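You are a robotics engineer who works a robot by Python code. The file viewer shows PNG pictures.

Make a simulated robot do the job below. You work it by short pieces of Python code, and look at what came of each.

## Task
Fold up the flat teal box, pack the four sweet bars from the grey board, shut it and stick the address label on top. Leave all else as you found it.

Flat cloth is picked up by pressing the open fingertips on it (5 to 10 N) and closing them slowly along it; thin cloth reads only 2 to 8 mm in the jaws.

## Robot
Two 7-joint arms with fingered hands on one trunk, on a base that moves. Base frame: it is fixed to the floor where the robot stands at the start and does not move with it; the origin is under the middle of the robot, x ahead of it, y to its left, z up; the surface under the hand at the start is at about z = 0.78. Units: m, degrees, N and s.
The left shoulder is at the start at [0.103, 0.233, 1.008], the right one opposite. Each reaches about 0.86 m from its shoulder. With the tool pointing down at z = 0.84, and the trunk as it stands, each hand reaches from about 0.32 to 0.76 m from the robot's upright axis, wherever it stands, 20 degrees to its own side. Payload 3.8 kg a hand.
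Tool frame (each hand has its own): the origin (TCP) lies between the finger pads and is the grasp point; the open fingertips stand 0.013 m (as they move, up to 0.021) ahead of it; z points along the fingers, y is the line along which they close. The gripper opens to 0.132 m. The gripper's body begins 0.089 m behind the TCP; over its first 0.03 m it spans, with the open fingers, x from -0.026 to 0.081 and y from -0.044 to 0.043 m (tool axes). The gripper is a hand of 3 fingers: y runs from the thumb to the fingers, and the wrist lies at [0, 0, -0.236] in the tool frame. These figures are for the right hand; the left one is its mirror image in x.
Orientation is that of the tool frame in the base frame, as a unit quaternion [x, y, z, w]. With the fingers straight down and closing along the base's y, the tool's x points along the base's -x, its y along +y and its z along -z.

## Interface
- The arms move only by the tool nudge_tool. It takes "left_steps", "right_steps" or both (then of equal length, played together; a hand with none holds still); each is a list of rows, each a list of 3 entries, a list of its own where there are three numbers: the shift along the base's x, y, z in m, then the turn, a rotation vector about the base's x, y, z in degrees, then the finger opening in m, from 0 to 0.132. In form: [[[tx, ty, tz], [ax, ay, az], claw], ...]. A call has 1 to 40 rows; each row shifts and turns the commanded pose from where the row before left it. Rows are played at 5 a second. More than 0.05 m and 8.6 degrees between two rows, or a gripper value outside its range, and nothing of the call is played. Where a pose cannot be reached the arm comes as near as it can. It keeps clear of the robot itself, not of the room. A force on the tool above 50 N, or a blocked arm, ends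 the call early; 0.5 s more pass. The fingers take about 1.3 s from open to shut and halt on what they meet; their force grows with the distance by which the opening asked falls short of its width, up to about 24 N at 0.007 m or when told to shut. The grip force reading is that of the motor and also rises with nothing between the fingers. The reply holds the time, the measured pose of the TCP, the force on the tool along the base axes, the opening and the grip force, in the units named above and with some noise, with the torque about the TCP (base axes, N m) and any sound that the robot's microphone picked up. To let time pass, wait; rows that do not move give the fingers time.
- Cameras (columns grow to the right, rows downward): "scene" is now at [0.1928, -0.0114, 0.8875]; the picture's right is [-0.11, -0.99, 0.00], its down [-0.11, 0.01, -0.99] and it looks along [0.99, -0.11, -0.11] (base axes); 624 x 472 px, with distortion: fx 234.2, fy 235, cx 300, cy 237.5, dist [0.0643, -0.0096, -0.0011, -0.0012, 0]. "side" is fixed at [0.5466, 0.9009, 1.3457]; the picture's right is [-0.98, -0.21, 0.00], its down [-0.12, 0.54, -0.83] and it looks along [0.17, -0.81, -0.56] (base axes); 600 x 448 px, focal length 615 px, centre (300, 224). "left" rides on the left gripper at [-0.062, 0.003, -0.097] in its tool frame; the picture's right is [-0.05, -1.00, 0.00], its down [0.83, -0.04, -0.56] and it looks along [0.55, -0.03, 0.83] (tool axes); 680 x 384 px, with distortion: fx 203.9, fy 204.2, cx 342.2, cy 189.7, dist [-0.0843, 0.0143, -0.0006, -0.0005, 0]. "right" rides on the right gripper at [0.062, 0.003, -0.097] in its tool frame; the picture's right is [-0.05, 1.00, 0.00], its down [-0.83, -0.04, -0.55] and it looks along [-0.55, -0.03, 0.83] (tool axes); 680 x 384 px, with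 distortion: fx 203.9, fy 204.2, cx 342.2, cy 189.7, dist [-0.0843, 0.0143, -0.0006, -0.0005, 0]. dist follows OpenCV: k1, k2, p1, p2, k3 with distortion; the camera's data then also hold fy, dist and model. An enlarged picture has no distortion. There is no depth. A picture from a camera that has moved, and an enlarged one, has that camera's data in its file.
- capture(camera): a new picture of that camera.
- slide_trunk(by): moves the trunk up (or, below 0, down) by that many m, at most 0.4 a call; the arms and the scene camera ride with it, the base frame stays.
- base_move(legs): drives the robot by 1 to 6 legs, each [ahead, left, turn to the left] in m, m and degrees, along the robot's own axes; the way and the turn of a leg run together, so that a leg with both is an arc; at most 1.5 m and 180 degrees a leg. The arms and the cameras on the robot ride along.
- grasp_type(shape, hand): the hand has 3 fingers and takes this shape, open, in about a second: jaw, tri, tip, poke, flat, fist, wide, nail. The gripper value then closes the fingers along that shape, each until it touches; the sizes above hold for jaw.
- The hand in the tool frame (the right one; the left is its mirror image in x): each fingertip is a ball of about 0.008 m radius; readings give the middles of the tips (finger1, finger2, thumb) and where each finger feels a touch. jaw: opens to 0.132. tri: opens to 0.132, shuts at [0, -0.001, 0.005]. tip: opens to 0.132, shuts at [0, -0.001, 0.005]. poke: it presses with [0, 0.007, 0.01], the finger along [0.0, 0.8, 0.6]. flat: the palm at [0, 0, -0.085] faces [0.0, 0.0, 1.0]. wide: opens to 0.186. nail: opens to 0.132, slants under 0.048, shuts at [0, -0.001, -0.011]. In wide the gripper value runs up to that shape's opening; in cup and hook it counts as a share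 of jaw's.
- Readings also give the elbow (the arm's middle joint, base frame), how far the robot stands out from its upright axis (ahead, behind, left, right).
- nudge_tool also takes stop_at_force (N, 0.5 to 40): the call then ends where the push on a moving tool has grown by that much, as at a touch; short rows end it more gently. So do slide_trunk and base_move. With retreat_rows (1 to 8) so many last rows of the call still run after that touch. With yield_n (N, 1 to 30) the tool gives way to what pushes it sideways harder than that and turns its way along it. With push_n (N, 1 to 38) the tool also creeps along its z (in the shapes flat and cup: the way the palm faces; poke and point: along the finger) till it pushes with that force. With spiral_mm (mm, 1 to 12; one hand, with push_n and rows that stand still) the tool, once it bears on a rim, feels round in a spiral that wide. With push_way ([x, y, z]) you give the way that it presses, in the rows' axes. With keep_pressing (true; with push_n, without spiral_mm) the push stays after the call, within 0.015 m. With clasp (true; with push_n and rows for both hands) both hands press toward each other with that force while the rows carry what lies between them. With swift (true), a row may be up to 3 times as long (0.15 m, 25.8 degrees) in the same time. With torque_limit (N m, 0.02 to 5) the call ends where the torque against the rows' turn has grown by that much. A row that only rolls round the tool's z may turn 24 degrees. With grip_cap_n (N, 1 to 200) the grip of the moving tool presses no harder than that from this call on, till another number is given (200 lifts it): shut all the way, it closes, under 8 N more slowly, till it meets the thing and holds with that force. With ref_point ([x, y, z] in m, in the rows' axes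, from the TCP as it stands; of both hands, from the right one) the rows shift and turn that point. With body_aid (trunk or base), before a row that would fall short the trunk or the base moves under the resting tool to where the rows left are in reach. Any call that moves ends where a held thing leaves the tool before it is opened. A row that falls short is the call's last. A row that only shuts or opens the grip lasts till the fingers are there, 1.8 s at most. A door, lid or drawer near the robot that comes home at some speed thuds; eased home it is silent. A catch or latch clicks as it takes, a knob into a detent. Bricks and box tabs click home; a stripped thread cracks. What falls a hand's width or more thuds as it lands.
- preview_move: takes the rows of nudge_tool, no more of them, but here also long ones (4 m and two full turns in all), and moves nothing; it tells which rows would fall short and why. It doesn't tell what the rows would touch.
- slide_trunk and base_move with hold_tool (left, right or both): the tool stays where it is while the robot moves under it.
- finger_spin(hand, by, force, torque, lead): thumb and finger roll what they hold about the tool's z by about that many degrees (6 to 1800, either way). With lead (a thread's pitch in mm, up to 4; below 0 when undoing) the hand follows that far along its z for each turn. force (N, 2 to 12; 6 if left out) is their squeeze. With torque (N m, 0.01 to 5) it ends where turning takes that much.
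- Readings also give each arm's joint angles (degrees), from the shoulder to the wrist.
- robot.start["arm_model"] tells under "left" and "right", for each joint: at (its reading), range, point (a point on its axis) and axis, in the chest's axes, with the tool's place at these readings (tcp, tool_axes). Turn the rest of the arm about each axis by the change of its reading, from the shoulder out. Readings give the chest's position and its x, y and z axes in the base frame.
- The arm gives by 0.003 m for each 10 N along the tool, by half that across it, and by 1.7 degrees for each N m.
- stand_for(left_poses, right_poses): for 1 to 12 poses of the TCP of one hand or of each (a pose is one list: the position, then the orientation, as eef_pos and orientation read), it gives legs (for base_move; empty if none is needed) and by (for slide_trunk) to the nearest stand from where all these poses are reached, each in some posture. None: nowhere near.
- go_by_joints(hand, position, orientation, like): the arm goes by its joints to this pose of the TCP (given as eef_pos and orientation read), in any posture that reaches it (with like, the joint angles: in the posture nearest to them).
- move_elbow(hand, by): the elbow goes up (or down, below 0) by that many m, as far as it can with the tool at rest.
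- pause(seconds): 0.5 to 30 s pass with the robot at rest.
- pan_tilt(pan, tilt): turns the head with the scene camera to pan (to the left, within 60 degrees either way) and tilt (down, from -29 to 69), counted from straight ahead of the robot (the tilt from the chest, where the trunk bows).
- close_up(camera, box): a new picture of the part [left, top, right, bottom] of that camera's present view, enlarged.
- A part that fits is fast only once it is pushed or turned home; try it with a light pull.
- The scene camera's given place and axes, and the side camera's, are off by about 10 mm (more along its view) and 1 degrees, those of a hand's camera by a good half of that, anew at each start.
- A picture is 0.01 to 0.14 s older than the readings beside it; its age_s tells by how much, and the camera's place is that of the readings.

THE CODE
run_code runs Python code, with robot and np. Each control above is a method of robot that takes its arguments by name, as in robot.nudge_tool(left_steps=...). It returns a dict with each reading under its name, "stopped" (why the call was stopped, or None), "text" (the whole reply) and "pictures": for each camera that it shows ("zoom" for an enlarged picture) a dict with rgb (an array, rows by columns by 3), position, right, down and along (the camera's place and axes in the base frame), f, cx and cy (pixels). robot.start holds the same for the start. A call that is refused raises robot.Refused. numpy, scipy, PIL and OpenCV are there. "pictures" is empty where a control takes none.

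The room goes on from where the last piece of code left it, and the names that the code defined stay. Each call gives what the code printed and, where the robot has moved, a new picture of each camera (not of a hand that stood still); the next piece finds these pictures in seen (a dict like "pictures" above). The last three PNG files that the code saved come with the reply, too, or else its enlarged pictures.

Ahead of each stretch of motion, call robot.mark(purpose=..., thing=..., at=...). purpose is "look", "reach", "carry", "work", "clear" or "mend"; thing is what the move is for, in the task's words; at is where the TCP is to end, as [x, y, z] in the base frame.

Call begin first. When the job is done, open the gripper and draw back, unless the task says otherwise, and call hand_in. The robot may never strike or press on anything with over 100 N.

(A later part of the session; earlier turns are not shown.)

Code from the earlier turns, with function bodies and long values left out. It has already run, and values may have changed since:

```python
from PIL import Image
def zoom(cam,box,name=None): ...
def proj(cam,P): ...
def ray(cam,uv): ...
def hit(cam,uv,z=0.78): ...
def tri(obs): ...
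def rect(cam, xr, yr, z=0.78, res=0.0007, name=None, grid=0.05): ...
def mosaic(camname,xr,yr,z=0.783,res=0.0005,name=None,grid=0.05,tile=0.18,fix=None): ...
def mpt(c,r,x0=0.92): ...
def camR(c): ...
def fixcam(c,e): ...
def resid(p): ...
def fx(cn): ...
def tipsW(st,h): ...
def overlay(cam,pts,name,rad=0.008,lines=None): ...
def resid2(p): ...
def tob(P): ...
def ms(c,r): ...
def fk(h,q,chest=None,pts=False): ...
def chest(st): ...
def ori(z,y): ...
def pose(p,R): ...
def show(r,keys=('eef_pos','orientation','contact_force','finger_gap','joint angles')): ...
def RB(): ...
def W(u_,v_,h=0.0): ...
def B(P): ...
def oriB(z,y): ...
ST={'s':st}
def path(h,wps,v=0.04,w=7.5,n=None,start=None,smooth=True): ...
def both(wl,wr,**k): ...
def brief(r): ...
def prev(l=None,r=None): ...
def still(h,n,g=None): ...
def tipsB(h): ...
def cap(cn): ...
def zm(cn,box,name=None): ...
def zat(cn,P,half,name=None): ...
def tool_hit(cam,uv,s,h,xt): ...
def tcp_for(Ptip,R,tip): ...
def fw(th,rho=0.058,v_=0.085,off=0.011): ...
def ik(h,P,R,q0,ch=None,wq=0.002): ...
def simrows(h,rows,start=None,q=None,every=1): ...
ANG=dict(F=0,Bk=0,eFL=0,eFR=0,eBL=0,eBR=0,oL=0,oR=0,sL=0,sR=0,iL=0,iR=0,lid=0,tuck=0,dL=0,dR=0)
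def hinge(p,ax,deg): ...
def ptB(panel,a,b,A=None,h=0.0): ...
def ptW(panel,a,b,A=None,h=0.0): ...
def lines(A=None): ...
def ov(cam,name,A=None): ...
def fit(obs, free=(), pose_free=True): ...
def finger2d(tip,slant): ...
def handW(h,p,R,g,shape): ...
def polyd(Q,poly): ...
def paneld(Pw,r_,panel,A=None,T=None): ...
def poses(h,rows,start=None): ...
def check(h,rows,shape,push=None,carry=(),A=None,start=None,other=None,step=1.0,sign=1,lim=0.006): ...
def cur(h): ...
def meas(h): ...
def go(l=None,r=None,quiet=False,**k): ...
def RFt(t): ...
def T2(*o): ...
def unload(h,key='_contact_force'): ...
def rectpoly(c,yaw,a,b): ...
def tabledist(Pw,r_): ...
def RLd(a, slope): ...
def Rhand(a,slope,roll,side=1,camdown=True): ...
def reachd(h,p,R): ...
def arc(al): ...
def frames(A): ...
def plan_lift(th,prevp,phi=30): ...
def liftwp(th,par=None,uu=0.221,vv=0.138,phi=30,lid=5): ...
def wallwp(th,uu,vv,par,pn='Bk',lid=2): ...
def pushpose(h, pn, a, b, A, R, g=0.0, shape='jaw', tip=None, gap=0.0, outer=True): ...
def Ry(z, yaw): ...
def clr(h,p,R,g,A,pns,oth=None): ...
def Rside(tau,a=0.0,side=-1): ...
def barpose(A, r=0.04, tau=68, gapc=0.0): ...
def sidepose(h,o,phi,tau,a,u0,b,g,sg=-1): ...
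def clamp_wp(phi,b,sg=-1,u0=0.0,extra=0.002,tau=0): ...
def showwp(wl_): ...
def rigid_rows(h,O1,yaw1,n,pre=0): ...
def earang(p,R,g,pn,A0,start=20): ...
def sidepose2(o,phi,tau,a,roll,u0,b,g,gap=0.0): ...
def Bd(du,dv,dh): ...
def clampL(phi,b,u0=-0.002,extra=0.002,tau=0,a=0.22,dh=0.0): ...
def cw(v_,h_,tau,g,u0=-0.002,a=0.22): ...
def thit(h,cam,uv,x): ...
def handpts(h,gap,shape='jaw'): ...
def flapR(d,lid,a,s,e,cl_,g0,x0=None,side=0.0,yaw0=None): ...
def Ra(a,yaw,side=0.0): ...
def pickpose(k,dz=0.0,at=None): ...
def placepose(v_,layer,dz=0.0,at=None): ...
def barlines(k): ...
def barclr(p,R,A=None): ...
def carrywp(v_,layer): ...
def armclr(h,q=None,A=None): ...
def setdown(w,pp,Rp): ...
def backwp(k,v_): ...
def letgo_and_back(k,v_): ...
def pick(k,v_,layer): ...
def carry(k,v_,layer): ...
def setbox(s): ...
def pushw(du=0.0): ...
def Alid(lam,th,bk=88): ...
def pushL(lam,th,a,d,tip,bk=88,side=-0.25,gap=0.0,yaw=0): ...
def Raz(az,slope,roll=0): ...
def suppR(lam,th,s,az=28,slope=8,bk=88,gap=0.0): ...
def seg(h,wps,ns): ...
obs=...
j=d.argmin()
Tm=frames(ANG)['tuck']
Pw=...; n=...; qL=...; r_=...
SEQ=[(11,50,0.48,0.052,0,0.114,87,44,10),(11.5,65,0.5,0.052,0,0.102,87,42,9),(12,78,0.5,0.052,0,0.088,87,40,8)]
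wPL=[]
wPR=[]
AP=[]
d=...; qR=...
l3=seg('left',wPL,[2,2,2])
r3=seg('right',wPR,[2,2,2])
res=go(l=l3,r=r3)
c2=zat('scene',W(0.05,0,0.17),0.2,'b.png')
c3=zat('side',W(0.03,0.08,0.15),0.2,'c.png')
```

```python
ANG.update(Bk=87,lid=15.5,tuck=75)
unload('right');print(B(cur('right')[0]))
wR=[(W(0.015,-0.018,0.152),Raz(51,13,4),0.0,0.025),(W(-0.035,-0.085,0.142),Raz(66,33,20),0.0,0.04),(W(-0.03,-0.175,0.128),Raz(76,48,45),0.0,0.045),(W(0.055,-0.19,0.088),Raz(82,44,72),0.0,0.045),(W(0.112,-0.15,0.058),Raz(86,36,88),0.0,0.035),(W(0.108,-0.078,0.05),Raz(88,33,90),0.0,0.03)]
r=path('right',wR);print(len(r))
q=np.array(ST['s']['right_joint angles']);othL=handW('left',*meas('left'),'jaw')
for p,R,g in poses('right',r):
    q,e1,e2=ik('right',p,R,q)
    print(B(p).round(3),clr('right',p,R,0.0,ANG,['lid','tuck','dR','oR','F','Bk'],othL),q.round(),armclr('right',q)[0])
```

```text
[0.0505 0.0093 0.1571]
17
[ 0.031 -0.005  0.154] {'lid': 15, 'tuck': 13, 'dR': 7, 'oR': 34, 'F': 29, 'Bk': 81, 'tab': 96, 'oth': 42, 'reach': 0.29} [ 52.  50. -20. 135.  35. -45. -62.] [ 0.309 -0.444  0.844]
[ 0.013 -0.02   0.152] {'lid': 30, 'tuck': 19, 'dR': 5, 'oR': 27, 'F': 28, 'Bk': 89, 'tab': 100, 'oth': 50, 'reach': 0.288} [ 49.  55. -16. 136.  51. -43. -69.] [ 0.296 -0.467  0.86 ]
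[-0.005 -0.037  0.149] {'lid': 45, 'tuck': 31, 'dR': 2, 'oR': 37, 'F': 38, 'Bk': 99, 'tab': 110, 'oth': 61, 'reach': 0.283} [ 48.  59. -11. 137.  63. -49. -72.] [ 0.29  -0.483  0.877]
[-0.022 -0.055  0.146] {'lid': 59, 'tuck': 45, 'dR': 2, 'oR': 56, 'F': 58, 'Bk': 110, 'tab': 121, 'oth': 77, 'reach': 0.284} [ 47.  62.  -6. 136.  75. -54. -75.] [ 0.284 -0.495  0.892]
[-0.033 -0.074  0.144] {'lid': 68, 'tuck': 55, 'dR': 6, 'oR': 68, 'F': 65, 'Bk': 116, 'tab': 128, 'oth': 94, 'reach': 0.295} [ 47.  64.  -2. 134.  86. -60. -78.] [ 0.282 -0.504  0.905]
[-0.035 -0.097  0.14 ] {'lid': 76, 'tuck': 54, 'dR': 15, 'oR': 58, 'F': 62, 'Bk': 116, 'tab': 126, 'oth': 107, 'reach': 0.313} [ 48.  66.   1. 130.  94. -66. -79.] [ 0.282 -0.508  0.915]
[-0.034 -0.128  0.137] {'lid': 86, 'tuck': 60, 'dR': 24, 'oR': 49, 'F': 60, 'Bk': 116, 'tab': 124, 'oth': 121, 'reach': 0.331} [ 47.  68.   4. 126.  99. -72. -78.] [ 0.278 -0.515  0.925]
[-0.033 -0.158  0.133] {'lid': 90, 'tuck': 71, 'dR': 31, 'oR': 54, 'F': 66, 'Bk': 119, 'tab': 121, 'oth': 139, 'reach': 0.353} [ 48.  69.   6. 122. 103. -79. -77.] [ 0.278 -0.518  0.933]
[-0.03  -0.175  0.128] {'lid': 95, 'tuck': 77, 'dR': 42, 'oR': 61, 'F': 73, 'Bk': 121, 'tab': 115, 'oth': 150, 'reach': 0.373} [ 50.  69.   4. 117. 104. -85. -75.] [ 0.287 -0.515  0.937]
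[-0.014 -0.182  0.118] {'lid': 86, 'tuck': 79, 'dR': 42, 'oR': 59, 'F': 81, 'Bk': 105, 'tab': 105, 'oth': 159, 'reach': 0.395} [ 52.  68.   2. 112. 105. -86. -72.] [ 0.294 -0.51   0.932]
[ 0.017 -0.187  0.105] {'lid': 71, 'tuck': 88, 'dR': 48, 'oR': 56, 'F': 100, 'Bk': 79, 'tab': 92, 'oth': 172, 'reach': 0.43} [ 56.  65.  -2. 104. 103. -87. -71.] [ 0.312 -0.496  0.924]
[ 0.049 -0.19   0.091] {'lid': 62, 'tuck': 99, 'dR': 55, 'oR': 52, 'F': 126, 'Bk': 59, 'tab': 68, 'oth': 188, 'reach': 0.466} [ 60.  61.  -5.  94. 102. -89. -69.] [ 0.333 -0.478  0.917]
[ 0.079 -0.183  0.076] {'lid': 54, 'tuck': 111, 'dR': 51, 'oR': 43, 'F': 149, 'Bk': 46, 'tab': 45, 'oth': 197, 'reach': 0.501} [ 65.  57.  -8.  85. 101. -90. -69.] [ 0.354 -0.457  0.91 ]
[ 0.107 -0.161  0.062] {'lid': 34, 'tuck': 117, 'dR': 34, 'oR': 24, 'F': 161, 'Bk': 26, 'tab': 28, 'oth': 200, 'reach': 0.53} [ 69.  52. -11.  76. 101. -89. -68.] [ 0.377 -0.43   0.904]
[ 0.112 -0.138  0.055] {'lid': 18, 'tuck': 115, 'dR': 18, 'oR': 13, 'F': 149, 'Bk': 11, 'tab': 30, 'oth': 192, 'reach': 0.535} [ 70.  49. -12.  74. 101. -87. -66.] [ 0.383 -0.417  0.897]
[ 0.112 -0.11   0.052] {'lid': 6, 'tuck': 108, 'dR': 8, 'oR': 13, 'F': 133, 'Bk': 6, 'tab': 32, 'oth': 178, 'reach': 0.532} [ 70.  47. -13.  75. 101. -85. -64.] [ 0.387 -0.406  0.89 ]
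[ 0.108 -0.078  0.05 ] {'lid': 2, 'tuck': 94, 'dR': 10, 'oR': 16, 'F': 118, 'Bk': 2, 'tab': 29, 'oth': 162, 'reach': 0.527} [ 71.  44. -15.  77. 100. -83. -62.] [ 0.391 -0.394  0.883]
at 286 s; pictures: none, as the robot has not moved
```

```python
wR=[(W(0.015,-0.005,0.152),Raz(48,12,3),0.0,0.025),(W(-0.036,-0.05,0.146),Raz(62,28,15),0.0,0.035),(W(-0.058,-0.115,0.14),Raz(74,45,32),0.0,0.04),(W(-0.035,-0.185,0.13),Raz(80,50,52),0.0,0.045)]
r=path('right',wR);print(len(r))
q=np.array(ST['s']['right_joint angles'])
for p,R,g in poses('right',r):
    q,e1,e2=ik('right',p,R,q)
    print(B(p).round(3),clr('right',p,R,0.0,ANG,['tuck','dR','oR','F'],othL),q.round(),armclr('right',q)[0])
p,R,A,w_=pushL(13.5,88,0.48,0.052,0,88,side=-0.15,gap=-0.005);print(B(p),B(cur('left')[0]),w_)
```

```text
10
[0.027 0.001 0.154] {'tuck': 17, 'dR': 14, 'oR': 38, 'F': 27, 'tab': 95, 'oth': 43, 'reach': 0.286} [ 52.  49. -22. 136.  32. -47. -60.] [ 0.311 -0.438  0.839]
[ 0.007 -0.01   0.151] {'tuck': 24, 'dR': 18, 'oR': 32, 'F': 27, 'tab': 100, 'oth': 49, 'reach': 0.277} [ 50.  53. -17. 138.  44. -48. -64.] [ 0.302 -0.456  0.851]
[-0.012 -0.023  0.149] {'tuck': 32, 'dR': 17, 'oR': 38, 'F': 38, 'tab': 111, 'oth': 57, 'reach': 0.272} [ 50.  56. -12. 139.  58. -52. -68.] [ 0.298 -0.471  0.867]
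[-0.028 -0.039  0.147] {'tuck': 41, 'dR': 16, 'oR': 54, 'F': 54, 'tab': 121, 'oth': 70, 'reach': 0.275} [ 49.  59.  -8. 138.  71. -56. -71.] [ 0.294 -0.483  0.881]
[-0.04  -0.057  0.145] {'tuck': 50, 'dR': 13, 'oR': 73, 'F': 64, 'tab': 130, 'oth': 84, 'reach': 0.285} [ 50.  61.  -4. 136.  81. -62. -74.] [ 0.293 -0.492  0.894]
[-0.049 -0.076  0.144] {'tuck': 60, 'dR': 20, 'oR': 68, 'F': 59, 'tab': 129, 'oth': 100, 'reach': 0.294} [ 51.  63.  -1. 135.  89. -69. -73.] [ 0.295 -0.497  0.906]
[-0.056 -0.099  0.142] {'tuck': 65, 'dR': 33, 'oR': 59, 'F': 56, 'tab': 128, 'oth': 111, 'reach': 0.309} [ 52.  65.   1. 131.  95. -76. -73.] [ 0.298 -0.501  0.917]
[-0.058 -0.124  0.139] {'tuck': 68, 'dR': 44, 'oR': 52, 'F': 54, 'tab': 127, 'oth': 121, 'reach': 0.328} [ 53.  66.   3. 127. 100. -82. -72.] [ 0.299 -0.504  0.925]
[-0.05  -0.153  0.135] {'tuck': 73, 'dR': 42, 'oR': 54, 'F': 59, 'tab': 123, 'oth': 135, 'reach': 0.35} [ 52.  67.   5. 122. 103. -86. -71.] [ 0.294 -0.509  0.929]
[-0.035 -0.185  0.13 ] {'tuck': 82, 'dR': 52, 'oR': 70, 'F': 79, 'tab': 117, 'oth': 155, 'reach': 0.382} [ 52.  68.   5. 115. 105. -91. -71.] [ 0.295 -0.51   0.933]
[0.0014 0.0028 0.2271] [0.0062 0.0028 0.2406] f+d(0.359,0.010)
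at 286 s; pictures: none, as the robot has not moved
```

```python
l=still('left',2,0.0)+path('left',[(p_,R_,0.0) for p_,R_,A_,w__ in [pushL(13.5,88,0.48,0.052,0,88,side=-0.15,gap=-0.005)]],n=5)+still('left',3,0.0)
robot.mark(purpose='reach',thing='back of the teal box (to steady it)',at=list(map(float,W(0.108,-0.078,0.05))))
res=go(l=l,r=r);print(res['right_elbow'])
c2=zat('scene',W(0.05,0,0.15),0.2,'b.png');ov(c2,'b.png',A)
c3=zat('side',W(0.03,0.08,0.15),0.2,'c.png');ov(c3,'c.png',A)
```

```text
left B [-0.0001  0.0024  0.2289] z [ 0.48 -0.15 -0.87] y [ 0.07  0.99 -0.13] F [-0.9, -0.3, 3.1] gap 0.0 gf 23.9 q [135.  47. -70. 112. -96.  89.   5.]
right B [-0.0323 -0.1847  0.1287] z [ 0.11  0.63 -0.77] y [-0.5   0.71  0.51] F [-1.0, 0.1, -0.1] gap 0.0 gf 23.0 q [ 57.  91. -16. 115. 120. -68. -80.]
t 288.8 stopped None ["left joints allow a turn about the tool's z of: [170.0, -170.0]", "right joints allow a turn about the tool's z of: [260.0, -100.0]"]
[0.2702, -0.5443, 1.0483]
at 291 s; pictures: scene, right, left, side, b.png, c.png
```

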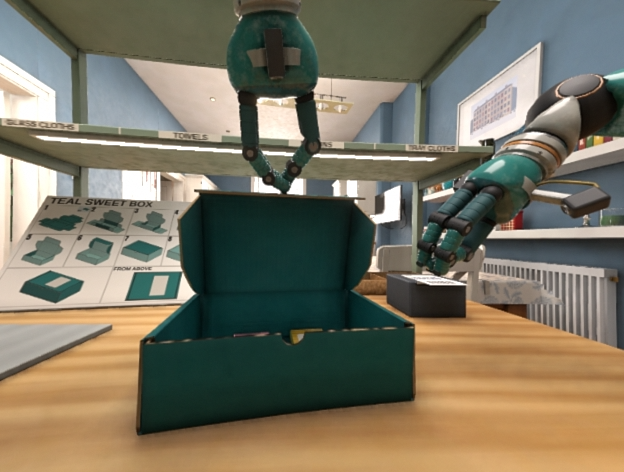

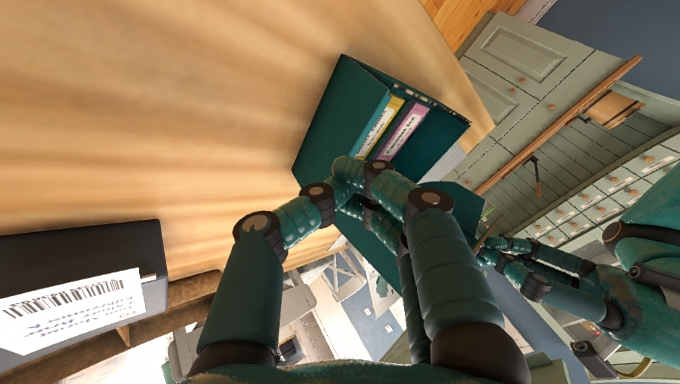

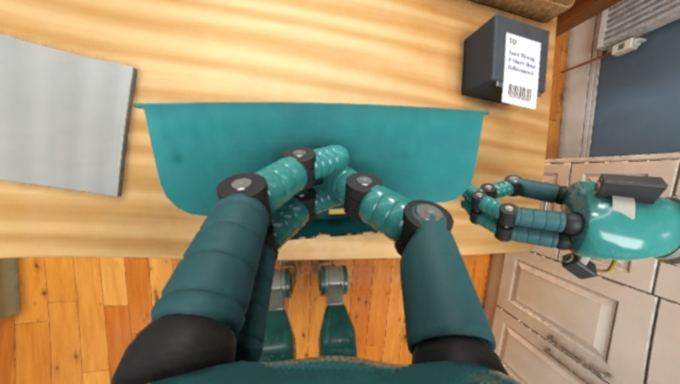

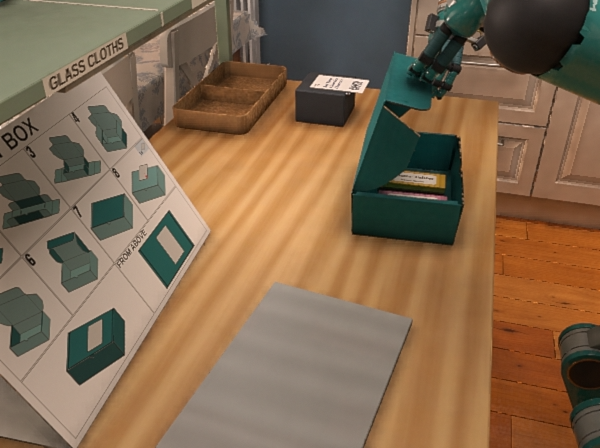

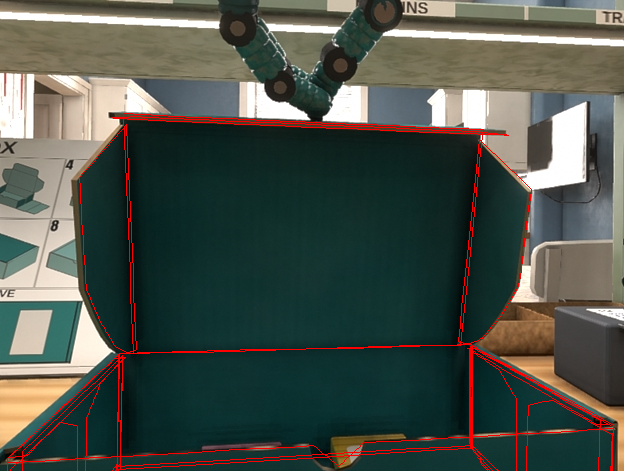

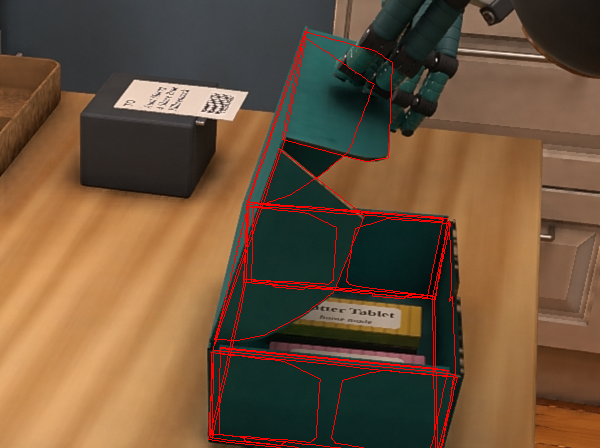

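```python
VL=0.01
def steer(lam,th,a,yaw,g,d,gap,bk=89,side=0.0):
    A=Alid(lam,th,bk);R=Ra(a,yaw,side)
    p,w_=pushpose('left','tuck',0.3066+d,VL,A,R,g=g,tip=0,gap=gap);return p,R,g,A,w_
SS=[(16,88,0.45,30,0.0,0.052,-0.005,88,-0.1),(20,88,0.43,60,0.02,0.052,-0.0045,88,-0.05),(24,88,0.42,90,0.06,0.051,-0.004),(30,88,0.40,90,0.10,0.05,-0.003),(42,89,0.36,90,0.11,0.048,-0.003),(52,93,0.3,90,0.11,0.046,-0.004),(59,103,0.26,90,0.11,0.044,-0.005),(64,105,0.25,90,0.11,0.043,-0.005),(71,102,0.22,90,0.11,0.042,-0.005)]
qL=np.array(ST['s']['left_joint angles']);wS=[];AS=[]
for s_ in SS:
    p,R,g,A,w_=steer(*s_);qL,e1,_=ik('left',p,R,qL);wS.append((p,R,g));AS.append(A)
    Pw,r_,n=handW('left',p,R,g,'jaw');dt=paneld(Pw,r_,'tuck',A)
    print(s_[:2],B(p).round(3),w_,'thumb-tuck',round(dt[36:54].min()*1000),'f2',round(dt[18:36].min()*1000),clr('left',p,R,g,A,['lid','F']),qL.round())
wR=[(W(0.055,-0.192,0.092),Raz(84,46,74),0.0,0.045),(W(0.116,-0.15,0.056),Raz(91,40,88),0.0,0.035),(W(0.108,-0.074,0.046),Raz(93,38,90),0.0,0.025)]
r=path('right',wR);l=path('left',wS[:4]);n_=max(len(l),len(r),15);r=path('right',wR,n=n_-3)+still('right',3,0.0);l=path('left',wS[:4],n=n_)
q=np.array(ST['s']['right_joint angles'])
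for i,(p,R,g) in enumerate(poses('right',r)):
    q,e1,e2=ik('right',p,R,q);A=Alid(14+16*(i+1)/n_,88,88)
    print(B(p).round(3),clr('right',p,R,0.0,A,['lid','dR','oR','Bk']),armclr('right',q)[0])
print([round(x[2],3) for x in l])
```

```text
(16, 88) [-0.002  0.009  0.223] f+d(0.359,0.010) thumb-tuck 0 f2 -1 {'lid': 23, 'F': 149, 'tab': 207, 'reach': 0.405} [135.  46. -71. 110. -94.  92.  32.]
(20, 88) [-0.005  0.011  0.219] f+d(0.359,0.010) thumb-tuck 1 f2 -4 {'lid': 9, 'F': 139, 'tab': 201, 'reach': 0.412} [135.  44. -71. 108. -93.  94.  63.]
(24, 88) [0.001 0.022 0.219] f+d(0.358,0.010) thumb-tuck 18 f2 -4 {'lid': 17, 'F': 130, 'tab': 194, 'reach': 0.419} [135.  44. -71. 106. -92.  97.  93.]
(30, 88) [0.007 0.022 0.216] f+d(0.357,0.010) thumb-tuck 58 f2 -3 {'lid': 41, 'F': 115, 'tab': 183, 'reach': 0.427} [135.  44. -71. 105. -92.  96.  91.]
(42, 89) [-0.006  0.022  0.187] f+d(0.355,0.010) thumb-tuck 70 f2 -3 {'lid': 38, 'F': 83, 'tab': 155, 'reach': 0.416} [133.  44. -73. 107. -91.  95.  94.]
(52, 93) [-0.013  0.022  0.156] f-d(0.353,0.034) thumb-tuck 74 f2 -4 {'lid': 29, 'F': 55, 'tab': 128, 'reach': 0.414} [130.  43. -75. 108. -91.  92.  94.]
(59, 103) [-0.01   0.022  0.132] f-d(0.351,0.034) thumb-tuck 78 f2 -5 {'lid': 15, 'F': 34, 'tab': 106, 'reach': 0.419} [128.  43. -76. 106. -91.  90.  93.]
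(64, 105) [-0.011  0.022  0.119] f-d(0.350,0.034) thumb-tuck 81 f2 -5 {'lid': 10, 'F': 22, 'tab': 93, 'reach': 0.418} [127.  42. -77. 107. -92.  89.  93.]
(71, 102) [-0.014  0.022  0.1  ] f+d(0.349,0.010) thumb-tuck 84 f2 -5 {'lid': 6, 'F': 5, 'tab': 76, 'reach': 0.418} [126.  42. -78. 107. -92.  88.  94.]
[-0.01  -0.189  0.12 ] {'lid': 84, 'dR': 47, 'oR': 66, 'Bk': 104, 'tab': 107, 'reach': 0.408} [ 0.286 -0.534  1.025]
[ 0.014 -0.191  0.111] {'lid': 72, 'dR': 52, 'oR': 62, 'Bk': 84, 'tab': 97, 'reach': 0.434} [ 0.304 -0.523  1.006]
[ 0.037 -0.192  0.101] {'lid': 64, 'dR': 56, 'oR': 58, 'Bk': 68, 'tab': 79, 'reach': 0.458} [ 0.321 -0.511  0.992]
[ 0.057 -0.192  0.091] {'lid': 62, 'dR': 58, 'oR': 54, 'Bk': 58, 'tab': 61, 'reach': 0.48} [ 0.336 -0.499  0.98 ]
[ 0.079 -0.186  0.079] {'lid': 56, 'dR': 54, 'oR': 46, 'Bk': 49, 'tab': 45, 'reach': 0.507} [ 0.358 -0.48   0.967]
[ 0.101 -0.172  0.067] {'lid': 44, 'dR': 43, 'oR': 33, 'Bk': 35, 'tab': 37, 'reach': 0.531} [ 0.379 -0.456  0.957]
[ 0.114 -0.156  0.058] {'lid': 34, 'dR': 34, 'oR': 24, 'Bk': 25, 'tab': 32, 'reach': 0.548} [ 0.394 -0.437  0.951]
[ 0.116 -0.141  0.054] {'lid': 24, 'dR': 24, 'oR': 17, 'Bk': 17, 'tab': 34, 'reach': 0.55} [ 0.399 -0.429  0.947]
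[ 0.116 -0.126  0.051] {'lid': 14, 'dR': 15, 'oR': 14, 'Bk': 11, 'tab': 36, 'reach': 0.549} [ 0.403 -0.422  0.943]
[ 0.115 -0.11   0.048] {'lid': 10, 'dR': 12, 'oR': 16, 'Bk': 10, 'tab': 33, 'reach': 0.547} [ 0.405 -0.416  0.939]
[ 0.113 -0.092  0.047] {'lid': 8, 'dR': 17, 'oR': 24, 'Bk': 8, 'tab': 31, 'reach': 0.544} [ 0.408 -0.411  0.935]
[ 0.108 -0.074  0.046] {'lid': 3, 'dR': 22, 'oR': 20, 'Bk': 3, 'tab': 30, 'reach': 0.538} [ 0.409 -0.406  0.931]
[ 0.108 -0.074  0.046] {'lid': 3, 'dR': 23, 'oR': 20, 'Bk': 3, 'tab': 30, 'reach': 0.538} [ 0.409 -0.406  0.931]
[ 0.108 -0.074  0.046] {'lid': 3, 'dR': 23, 'oR': 20, 'Bk': 3, 'tab': 30, 'reach': 0.538} [ 0.409 -0.406  0.931]
[ 0.108 -0.074  0.046] {'lid': 3, 'dR': 24, 'oR': 20, 'Bk': 3, 'tab': 30, 'reach': 0.538} [ 0.409 -0.406  0.931]
[0.0, 0.0, 0.0, 0.0, 0.004, 0.009, 0.013, 0.018, 0.024, 0.033, 0.042, 0.051, 0.06, 0.08, 0.1]
at 291 s; pictures: none, as the robot has not moved
```

```python
l=seg('left',wS[:4],[4,4,4,4]);r=path('right',wR,n=12)+still('right',4,0.0)
robot.mark(purpose='work',thing='lid of the teal box (lower it by its tuck flap)',at=list(map(float,wS[3][0])))
res=go(l=l,r=r);print(res['right_elbow'],tipsB('left'),tipsB('right'))
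A=AS[3]
c2=zat('scene',W(0.03,0,0.13),0.19,'b.png');ov(c2,'b.png',A)
c3=zat('side',W(0.02,0.08,0.13),0.2,'c.png');ov(c3,'c.png',A)
```

```text
right off target by [ 2.7  0.2 -1.6]
left B [0.0056 0.0206 0.2166] z [ 0.4  -0.   -0.91] y [-0.91 -0.01 -0.4 ] F [0.8, 1.0, 0.6] gap 0.1003 gf 0.2 q [134.  44. -70. 105. -92.  97.  92.]
right B [ 0.1107 -0.0738  0.0444] z [-0.05  0.78 -0.62] y [-0.03  0.62  0.78] F [0.5, 0.0, -0.1] gap 0.0 gf 24.1 q [ 81.  53. -37.  73. 113. -77. -67.]
t 294.9 stopped None ['left_touch: [-, -, [-0.0002, -0.0598, 0.0077]]', "left joints allow a turn about the tool's z of: [260.0, -80.0]", "right joints allow a turn about the tool's z of: [260.0, -100.0]"]
[0.4144, -0.4092, 0.9394] [[-0.0449  0.0318  0.1887]
 [-0.0459  0.0079  0.1881]
 [ 0.0684  0.0206  0.2414]] [[ 0.0987 -0.0693  0.0421]
 [ 0.1226 -0.0688  0.0433]
 [ 0.1107 -0.0726  0.0405]]
at 297 s; pictures: scene, right, left, side, b.png, c.png
```

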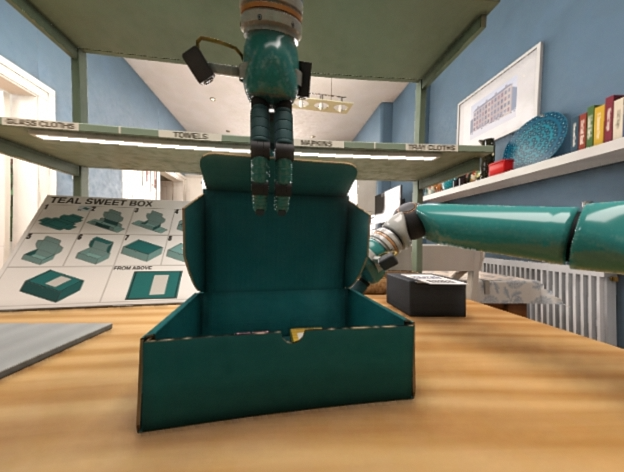

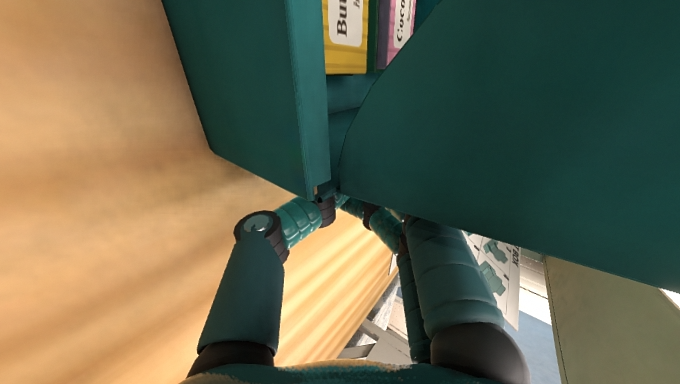

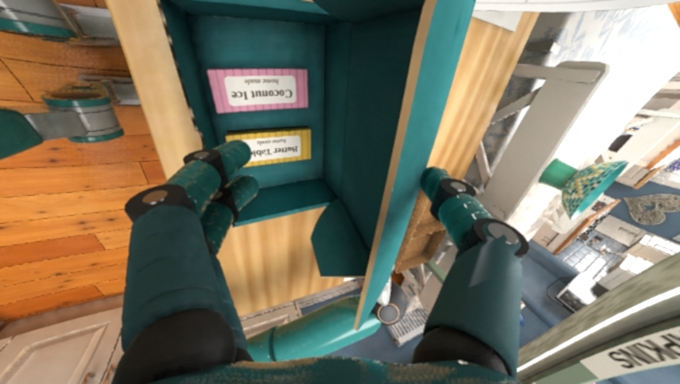

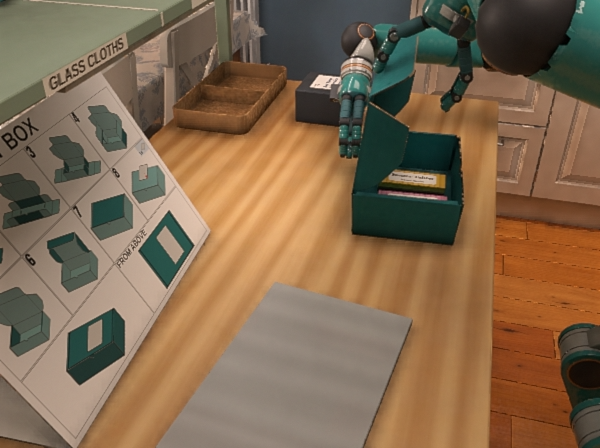

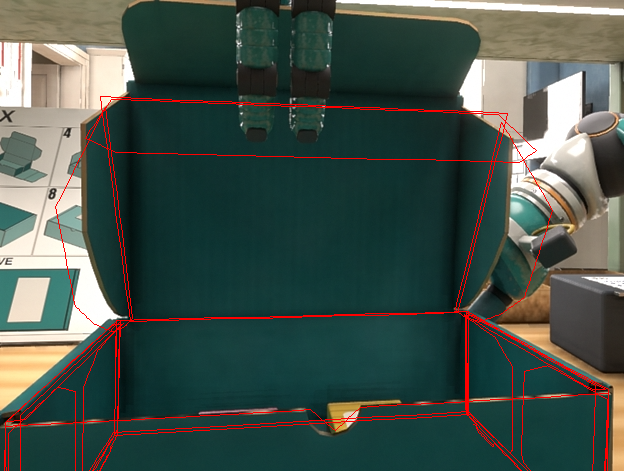

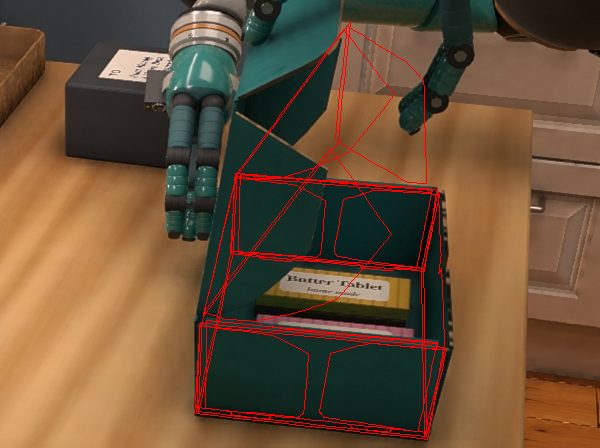

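```python
c2=zat('scene',W(0.05,0,0.19),0.2,'b.png')
c3=zat('side',W(0.04,0.08,0.19),0.17,'c.png')
cl=cap('left');Image.fromarray(cl['rgb']).save('l.png')
```

```text
at 300 s; pictures: b.png, c.png, l.png
```

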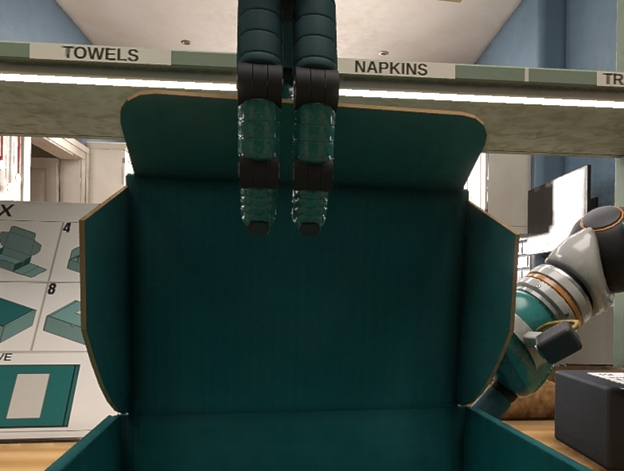

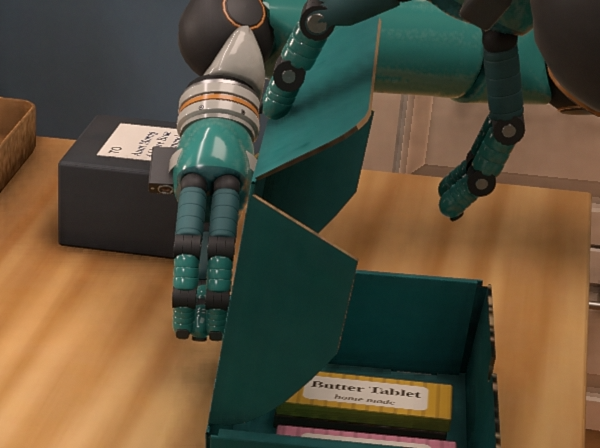

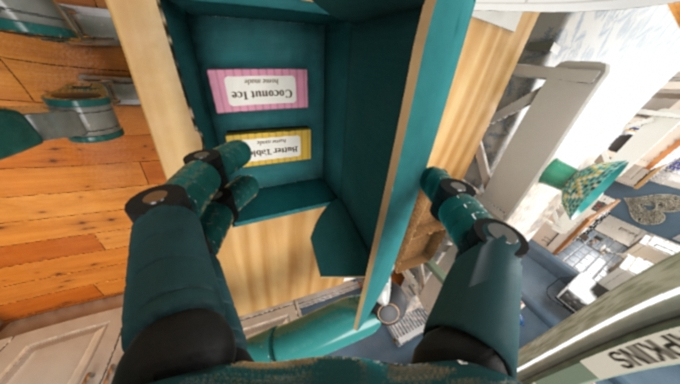

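```python
ANG.update(Bk=86,lid=9,tuck=48)
obs=[(c3,(356,262),'dL',0.278,0.176,-0.0015),(c3,(254,195),'dL',0.3004,0.112,-0.0015),(c3,(257,178),'tuck',0.3085,0.107,-0.0015),(c3,(372,106),'tuck',0.3747,0.09,-0.0015),(c3,(335,355),'dL',0.2205,0.176,-0.0015),(c2,(82,221),'dL',0.278,0.176,-0.0015),(c2,(126,187),'dL',0.3004,0.112,-0.0015),(c2,(146,93),'tuck',0.3747,0.09,-0.0015),(c2,(83,331),'dL',0.2205,0.176,-0.0015),(c2,(126,175),'lid',0.3066,0.112),(c3,(209,425),'Bk',0.153,0.1205,-0.0015),(c2,(517,236),'dR',0.278,-0.176,-0.0015),(c2,(512,331),'dR',0.2205,-0.176,-0.0015),(c2,(468,201),'dR',0.3004,-0.112,-0.0015),(c2,(465,112),'tuck',0.3747,-0.09,-0.0015)]
fit(obs,free=['lid','dL','dR','Bk','tuck'],pose_free=False)
print('lam',ANG['Bk']+ANG['lid']-90,ptB('lid',0.3066,0),ptB('tuck',0.3747,0))
Pw,r_,n=handW('left',*meas('left'),'jaw');d=paneld(Pw,r_,'tuck');j=d.argmin();Tm=frames(ANG)['tuck'];print(n[j],d.min(),(B(Pw[j])-Tm[:3,3])@Tm[:3,:3])
TH0=ANG['tuck']
def thumbpose(lam,pn,x,a,g,th=None,bk=89,off=0.0):
    A=Alid(lam,TH0+2 if th is None else th,bk);R=Ra(a,90)
    if pn=='c':
        c=ptW('lid',0.3066,0.02,A,h=-0.0015);m=np.radians(lam+A['tuck']*x);t=c+RB().apply([np.cos(m),0,np.sin(m)])*(0.0095+off)
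    else: t=ptW(pn,(0.3066 if pn=='tuck' else 0.153)+x,0.02,A,h=-0.011-off)
    return tcp_for(t,R,[0,-g/2-0.008,0.005]),R,g,A
TS=[(12,'tuck',0.014,0.36,0.112,None,87),(22,'tuck',0.014,0.28,0.124,None,88),(33,'tuck',0.012,0.15,0.13),(43,'c',0.5,0.02,0.13),(50,'lid',0.132,-0.13,0.13),(55,'lid',0.11,-0.27,0.13)]
qL=np.array(ST['s']['left_joint angles']);wT=[];AT_=[];othR=handW('right',*meas('right'),'jaw');print(B(cur('left')[0]))
for s_ in TS:
    p,R,g,A=thumbpose(*s_);qL,e1,_=ik('left',p,R,qL);wT.append((p,R,g));AT_.append(A)
    Pw,r_,n=handW('left',p,R,g,'jaw');dt=paneld(Pw,r_,'tuck',A)
    print(s_[:3],B(p).round(3),'fing-tuck',round(dt[:36].min()*1000),'palm',round(dt[54:].min()*1000),clr('left',p,R,g,A,['lid','tuck','F'],othR),qL.round(),armclr('left',qL,A)[0])
```

```text
O [ 0.5608 -0.0349] yaw 1.02 {'lid': 9.8, 'dL': 80.8, 'dR': 84.7, 'Bk': 86.6, 'tuck': 51.0} res mm [0.7 1.4 0.9 3.4 0.5 0.5 2.  3.6 0.1 1.6 4.7 1.  0.3 1.  4.2]
lam 6.4185598618246615 [0.0647 0.     0.2248] [0.008  0.     0.2604]
thd -0.0035112098162688975 [ 0.3167  0.0209 -0.0075]
[0.0074 0.022  0.2156]
(12, 'tuck', 0.014) [-0.019  0.02   0.219] fing-tuck 66 palm 60 {'lid': 8, 'tuck': 0, 'F': 113, 'tab': 186, 'oth': 161, 'reach': 0.417} [136.  43. -70. 107. -88.  98.  95.] [0.461 0.279 1.18 ]
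(22, 'tuck', 0.014) [-0.056  0.02   0.213] fing-tuck 72 palm 72 {'lid': 8, 'tuck': 0, 'F': 116, 'tab': 183, 'oth': 165, 'reach': 0.405} [136.  43. -69. 110. -82.  98.  99.] [0.46  0.279 1.183]
(33, 'tuck', 0.012) [-0.088  0.02   0.206] fing-tuck 76 palm 89 {'lid': 7, 'tuck': 0, 'F': 133, 'tab': 185, 'oth': 170, 'reach': 0.404} [136.  43. -69. 110. -74.  97. 100.] [0.461 0.278 1.182]
(43, 'c', 0.5) [-0.094  0.02   0.197] fing-tuck 67 palm 104 {'lid': 0, 'tuck': 0, 'F': 129, 'tab': 186, 'oth': 164, 'reach': 0.418} [134.  43. -69. 107. -69.  96.  97.] [0.464 0.279 1.174]
(50, 'lid', 0.132) [-0.086  0.02   0.179] fing-tuck 53 palm 92 {'lid': 0, 'tuck': 13, 'F': 107, 'tab': 160, 'oth': 146, 'reach': 0.443} [132.  42. -72. 100. -65.  96.  90.] [0.47  0.279 1.157]
(55, 'lid', 0.11) [-0.073  0.02   0.168] fing-tuck 46 palm 87 {'lid': 0, 'tuck': 33, 'F': 98, 'tab': 138, 'oth': 131, 'reach': 0.474} [129.  41. -73.  92. -60.  98.  84.] [0.475 0.272 1.142]
at 300 s; pictures: none, as the robot has not moved
```

```python
wT=[];AT_=[]
for s_ in TS:
    s_=tuple(s_)+(None,89)[len(s_)-5:] if len(s_)<7 else s_
    p,R,g,A=thumbpose(*s_,off=-0.003);wT.append((p,R,g));AT_.append(A)
l=seg('left',wT[:3],[2,3,4])
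robot.mark(purpose='work',thing='lid of the teal box (lower it)',at=list(map(float,wT[2][0])))
res=go(l=l);print(tipsB('left'))
A=AT_[2]
c2=zat('scene',W(0.03,0,0.13),0.19,'b.png');ov(c2,'b.png',A)
c3=zat('side',W(0.02,0.08,0.13),0.2,'c.png');ov(c3,'c.png',A)
```

```text
left off target by [ 0.7 -0.7  3.6]
left B [-0.0871  0.0193  0.2062] z [ 0.17 -0.   -0.99] y [-0.99 -0.01 -0.17] F [3.3, -0.7, 6.9] gap 0.1303 gf 0.0 q [134.  43. -67. 110. -76.  98. 101.]
right B [ 0.1105 -0.0735  0.045 ] z [-0.05  0.78 -0.62] y [-0.03  0.62  0.78] F [0.1, -0.5, -0.1] gap 0.0 gf 23.7 q [ 82.  53. -38.  72. 114. -76. -68.]
t 302.9 stopped None ['left_touch: [-, -, [0.0001, -0.0778, 0.0087]]', "left joints allow a turn about the tool's z of: [270.0, -70.0]"]
[[-0.1582  0.0304  0.1891]
 [-0.1582  0.007   0.1892]
 [-0.0095  0.0191  0.2176]]
at 305 s; pictures: scene, left, side, b.png, c.png
```

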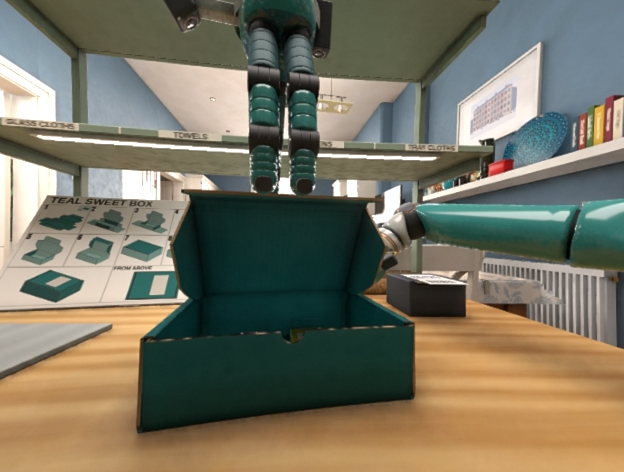

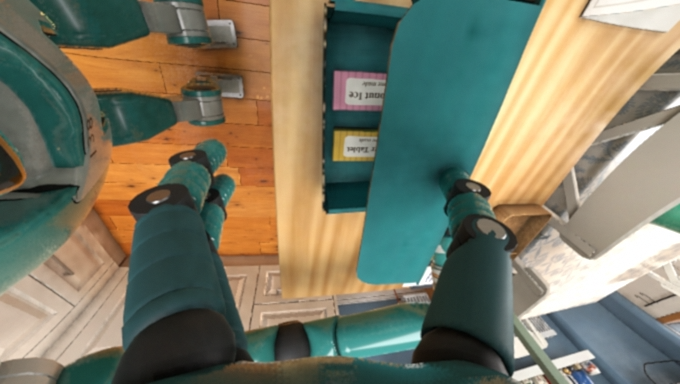

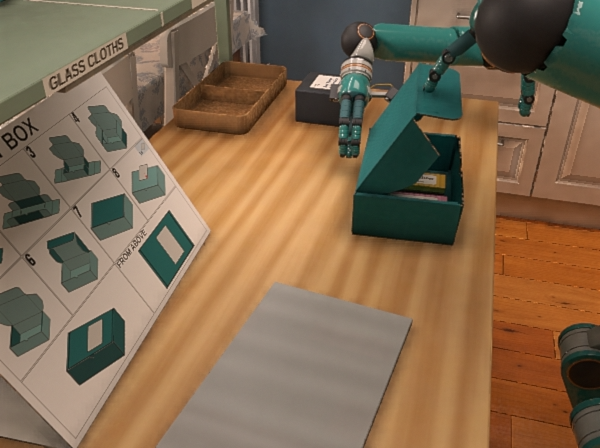

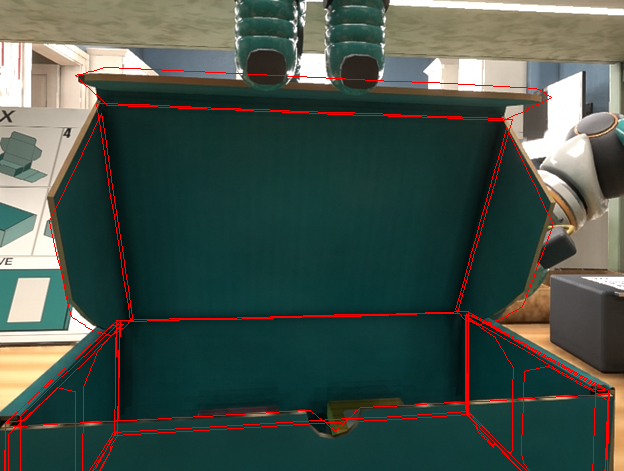

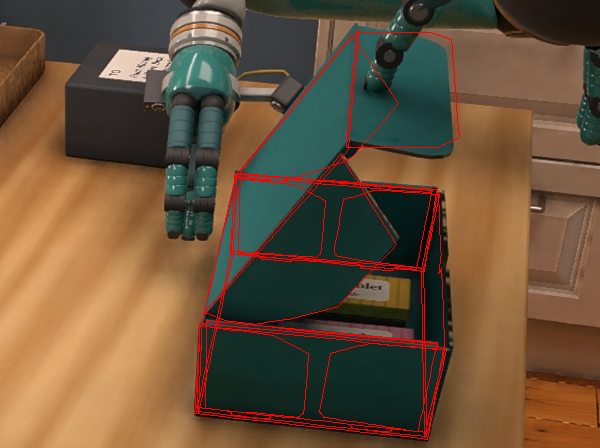

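```python
a1=zat('scene',W(0.055,0.113,0.078),0.035,'a.png')
a2=zat('scene',W(0.055,-0.113,0.078),0.035,'b.png')
cr=cap('right');Image.fromarray(cr['rgb']).save('r.png')
```

```text
at 308 s; pictures: a.png, b.png, r.png
```

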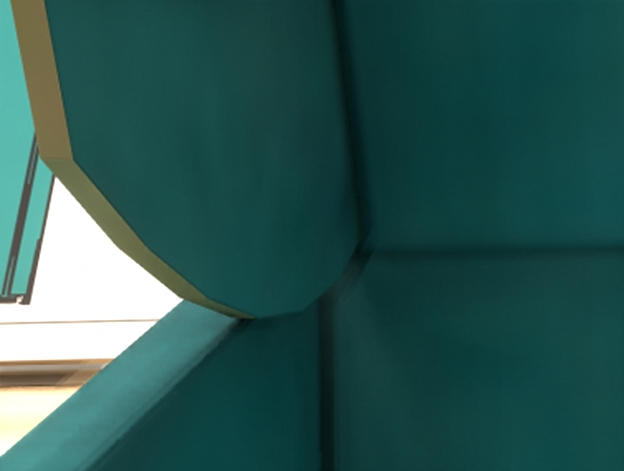

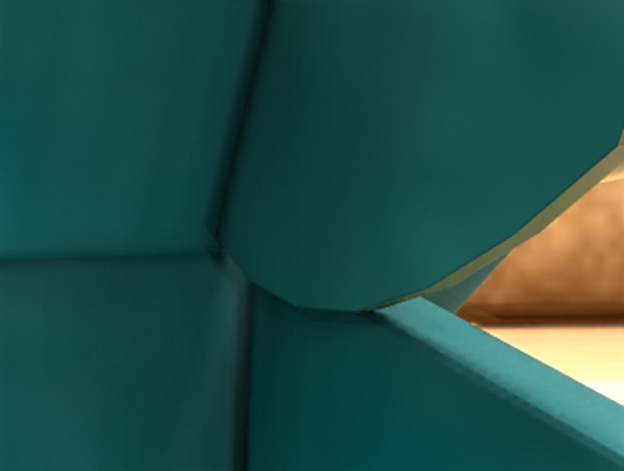

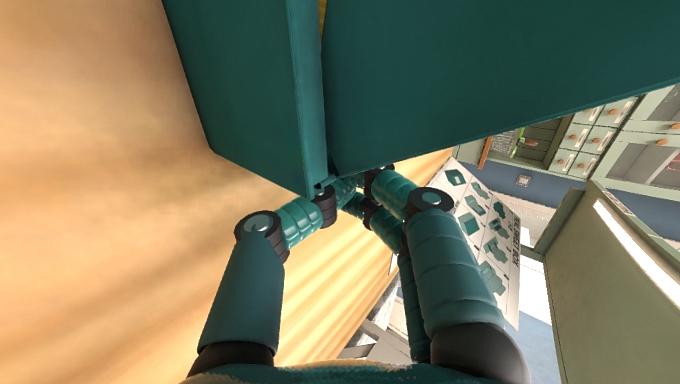

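```python
def twotip(T,Fc,zpref):
    T=np.array(T);Fc=np.array(Fc);y=Fc-T;D_=np.linalg.norm(y);y/=D_;z=np.array(zpref,float);z-=y*(z@y);z/=np.linalg.norm(z)
    R=oriB(z,y);return W(*((T+Fc)/2-0.005*z)),R,float(D_-0.016)
def guideL(lam,dl,d=0.016,th=55,s=0.10,e=0.036,out=0.0,off=0.0):
    A=dict(Alid(lam,th,89),dL=dl)
    T=ptB('tuck',0.3066+d,0.03,A,h=-0.011-off);Fc=ptB('dL',0.153+s,0.112+e,A,h=-0.011-out)
    return twotip(T,Fc,(0.12,-0.6,-0.8))+(A,)
T0=np.array([-0.009,0.021,0.2225])
def swing(yaw,tau,T):
    y=np.array([-np.sin(np.radians(yaw))*np.cos(np.radians(tau)),np.cos(np.radians(yaw))*np.cos(np.radians(tau)),-np.sin(np.radians(tau))])
    return twotip(T,T+0.146*y,(0.15,-0.3,-0.9))
G0=guideL(27.5,82,out=0.006,off=0.001);G1=guideL(27.5,94,off=0.0)
wL=[swing(80,11,T0)+(0.03,),swing(45,16,T0+[0,0.004,0])+(0.04,),swing(15,27,T0+[0,0.008,-0.0005])+(0.04,),G0[:3]+(0.02,)]
A0=dict(Alid(27.5,55,89),dL=81,dR=84)
RG=Raz(90,38,90)
wR=[(W(0.114,-0.125,0.058),Raz(92,38,90),0.0,0.035),(W(0.085,-0.16,0.09),RG,0.0,0.04),(W(0.02,-0.156,0.122),RG,0.0,0.04),(W(-0.004,-0.14,0.128),RG,0.0,0.02)]
l,r=both(wL,wR);print(len(l));qL=np.array(ST['s']['left_joint angles'])
for (p,R,g),(pr,Rr,gr) in zip(poses('left',l),poses('right',r)):
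    Pw,r_,n=handW('left',p,R,g,'jaw');qL,_,_=ik('left',p,R,qL)
    print(B(Pw[53]).round(3),round(g,3),'fing',[round(paneld(Pw[:36],r_[:36],pn,A0).min()*1000) for pn in('tuck','dL','oL')],'body',round(paneld(Pw[54:],r_[54:],'tuck',A0).min()*1000),qL.round(),B(pr).round(3),clr('right',pr,Rr,0.0,A0,['lid','dR','oR','Bk'],(Pw,r_,n)))
for lam in (27.5,36,44,52):
    p,R,g,A=guideL(lam,94);Pw,r_,n=handW('left',p,R,g,'jaw');qL,_,_=ik('left',p,R,qL)
    print(lam,B(p).round(3),round(g,3),[round(paneld(Pw[:36],r_[:36],pn,A).min()*1000) for pn in('tuck','dL','sL','lid')],round(paneld(Pw[54:],r_[54:],'tuck',A).min()*1000),round(paneld(Pw[36:54],r_[36:54],'tuck',A).min()*1000),qL.round(),round(reachd('left',p,R),3))
```

```text
15
[-0.013  0.019  0.214] 0.13 fing [83, 143, 154] body 81 [133.  48. -66. 114. -76.  93.  95.] [ 0.112 -0.089  0.047] {'lid': 9, 'dR': 20, 'oR': 24, 'Bk': 9, 'tab': 31, 'oth': 178, 'reach': 0.535}
[-0.011  0.02   0.22 ] 0.13 fing [79, 135, 150] body 78 [131.  53. -65. 117. -75.  87.  90.] [ 0.114 -0.104  0.05 ] {'lid': 11, 'dR': 14, 'oR': 19, 'Bk': 10, 'tab': 35, 'oth': 187, 'reach': 0.538}
[-0.009  0.021  0.223] 0.13 fing [74, 127, 143] body 74 [129.  58. -64. 120. -74.  81.  83.] [ 0.114 -0.117  0.055] {'lid': 11, 'dR': 13, 'oR': 14, 'Bk': 11, 'tab': 39, 'oth': 195, 'reach': 0.54}
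[-0.008  0.02   0.224] 0.13 fing [67, 113, 132] body 75 [129.  59. -64. 119. -74.  82.  75.] [ 0.113 -0.129  0.06 ] {'lid': 14, 'dR': 16, 'oR': 13, 'Bk': 11, 'tab': 43, 'oth': 200, 'reach': 0.54}
[-0.008  0.021  0.225] 0.13 fing [59, 99, 122] body 75 [128.  61. -64. 119. -73.  82.  66.] [ 0.107 -0.143  0.069] {'lid': 18, 'dR': 18, 'oR': 10, 'Bk': 11, 'tab': 43, 'oth': 204, 'reach': 0.534}
[-0.008  0.023  0.224] 0.13 fing [54, 86, 113] body 77 [128.  62. -64. 119. -73.  83.  58.] [ 0.097 -0.155  0.08 ] {'lid': 27, 'dR': 26, 'oR': 17, 'Bk': 20, 'tab': 47, 'oth': 205, 'reach': 0.525}
[-0.008  0.025  0.224] 0.13 fing [51, 74, 107] body 75 [127.  63. -64. 119. -73.  83.  49.] [ 0.085 -0.16   0.09 ] {'lid': 31, 'dR': 30, 'oR': 27, 'Bk': 29, 'tab': 56, 'oth': 203, 'reach': 0.513}
[-0.009  0.025  0.223] 0.13 fing [50, 62, 102] body 73 [126.  64. -64. 119. -73.  83.  41.] [ 0.072 -0.16   0.098] {'lid': 31, 'dR': 29, 'oR': 32, 'Bk': 34, 'tab': 69, 'oth': 195, 'reach': 0.5}
[-0.009  0.026  0.224] 0.13 fing [47, 49, 96] body 71 [125.  66. -64. 120. -74.  81.  33.] [ 0.056 -0.159  0.107] {'lid': 30, 'dR': 27, 'oR': 36, 'Bk': 41, 'tab': 84, 'oth': 188, 'reach': 0.483}
[-0.009  0.028  0.223] 0.13 fing [46, 38, 91] body 67 [124.  69. -64. 121. -75.  78.  25.] [ 0.039 -0.158  0.115] {'lid': 29, 'dR': 24, 'oR': 41, 'Bk': 53, 'tab': 99, 'oth': 183, 'reach': 0.467}
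[-0.009  0.029  0.223] 0.13 fing [46, 30, 85] body 63 [122.  71. -64. 121. -76.  75.  16.] [ 0.025 -0.157  0.121] {'lid': 30, 'dR': 22, 'oR': 44, 'Bk': 64, 'tab': 105, 'oth': 179, 'reach': 0.453}
[-0.009  0.029  0.222] 0.13 fing [45, 27, 80] body 60 [121.  73. -65. 121. -76.  71.   7.] [ 0.015 -0.155  0.123] {'lid': 32, 'dR': 20, 'oR': 45, 'Bk': 71, 'tab': 108, 'oth': 176, 'reach': 0.443}
[-0.009  0.031  0.222] 0.124 fing [46, 18, 75] body 57 [119.  74. -65. 120. -75.  67.  -3.] [ 0.007 -0.151  0.126] {'lid': 31, 'dR': 15, 'oR': 45, 'Bk': 77, 'tab': 110, 'oth': 173, 'reach': 0.435}
[-0.008  0.031  0.222] 0.118 fing [46, 11, 69] body 55 [118.  75. -66. 118. -72.  62. -13.] [ 0.    -0.146  0.127] {'lid': 29, 'dR': 10, 'oR': 44, 'Bk': 82, 'tab': 112, 'oth': 168, 'reach': 0.427}
[-0.005  0.03   0.221] 0.112 fing [43, 3, 65] body 53 [116.  75. -67. 116. -69.  59. -24.] [-0.004 -0.14   0.128] {'lid': 24, 'dR': 3, 'oR': 42, 'Bk': 85, 'tab': 112, 'oth': 161, 'reach': 0.421}
27.5 [-0.002  0.078  0.186] 0.101 [39, 0, 61, 17] 47 0 [115.  76. -67. 117. -67.  54. -25.] 0.375
36 [-0.018  0.078  0.173] 0.101 [38, -1, 48, 16] 50 0 [113.  78. -68. 120. -69.  52. -28.] 0.359
44 [-0.03   0.078  0.158] 0.101 [38, -2, 35, 16] 50 0 [112.  78. -69. 123. -72.  51. -31.] 0.346
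52 [-0.04   0.078  0.142] 0.101 [39, -3, 20, 15] 50 0 [111.  78. -70. 126. -76.  50. -33.] 0.334
at 308 s; pictures: none, as the robot has not moved
```

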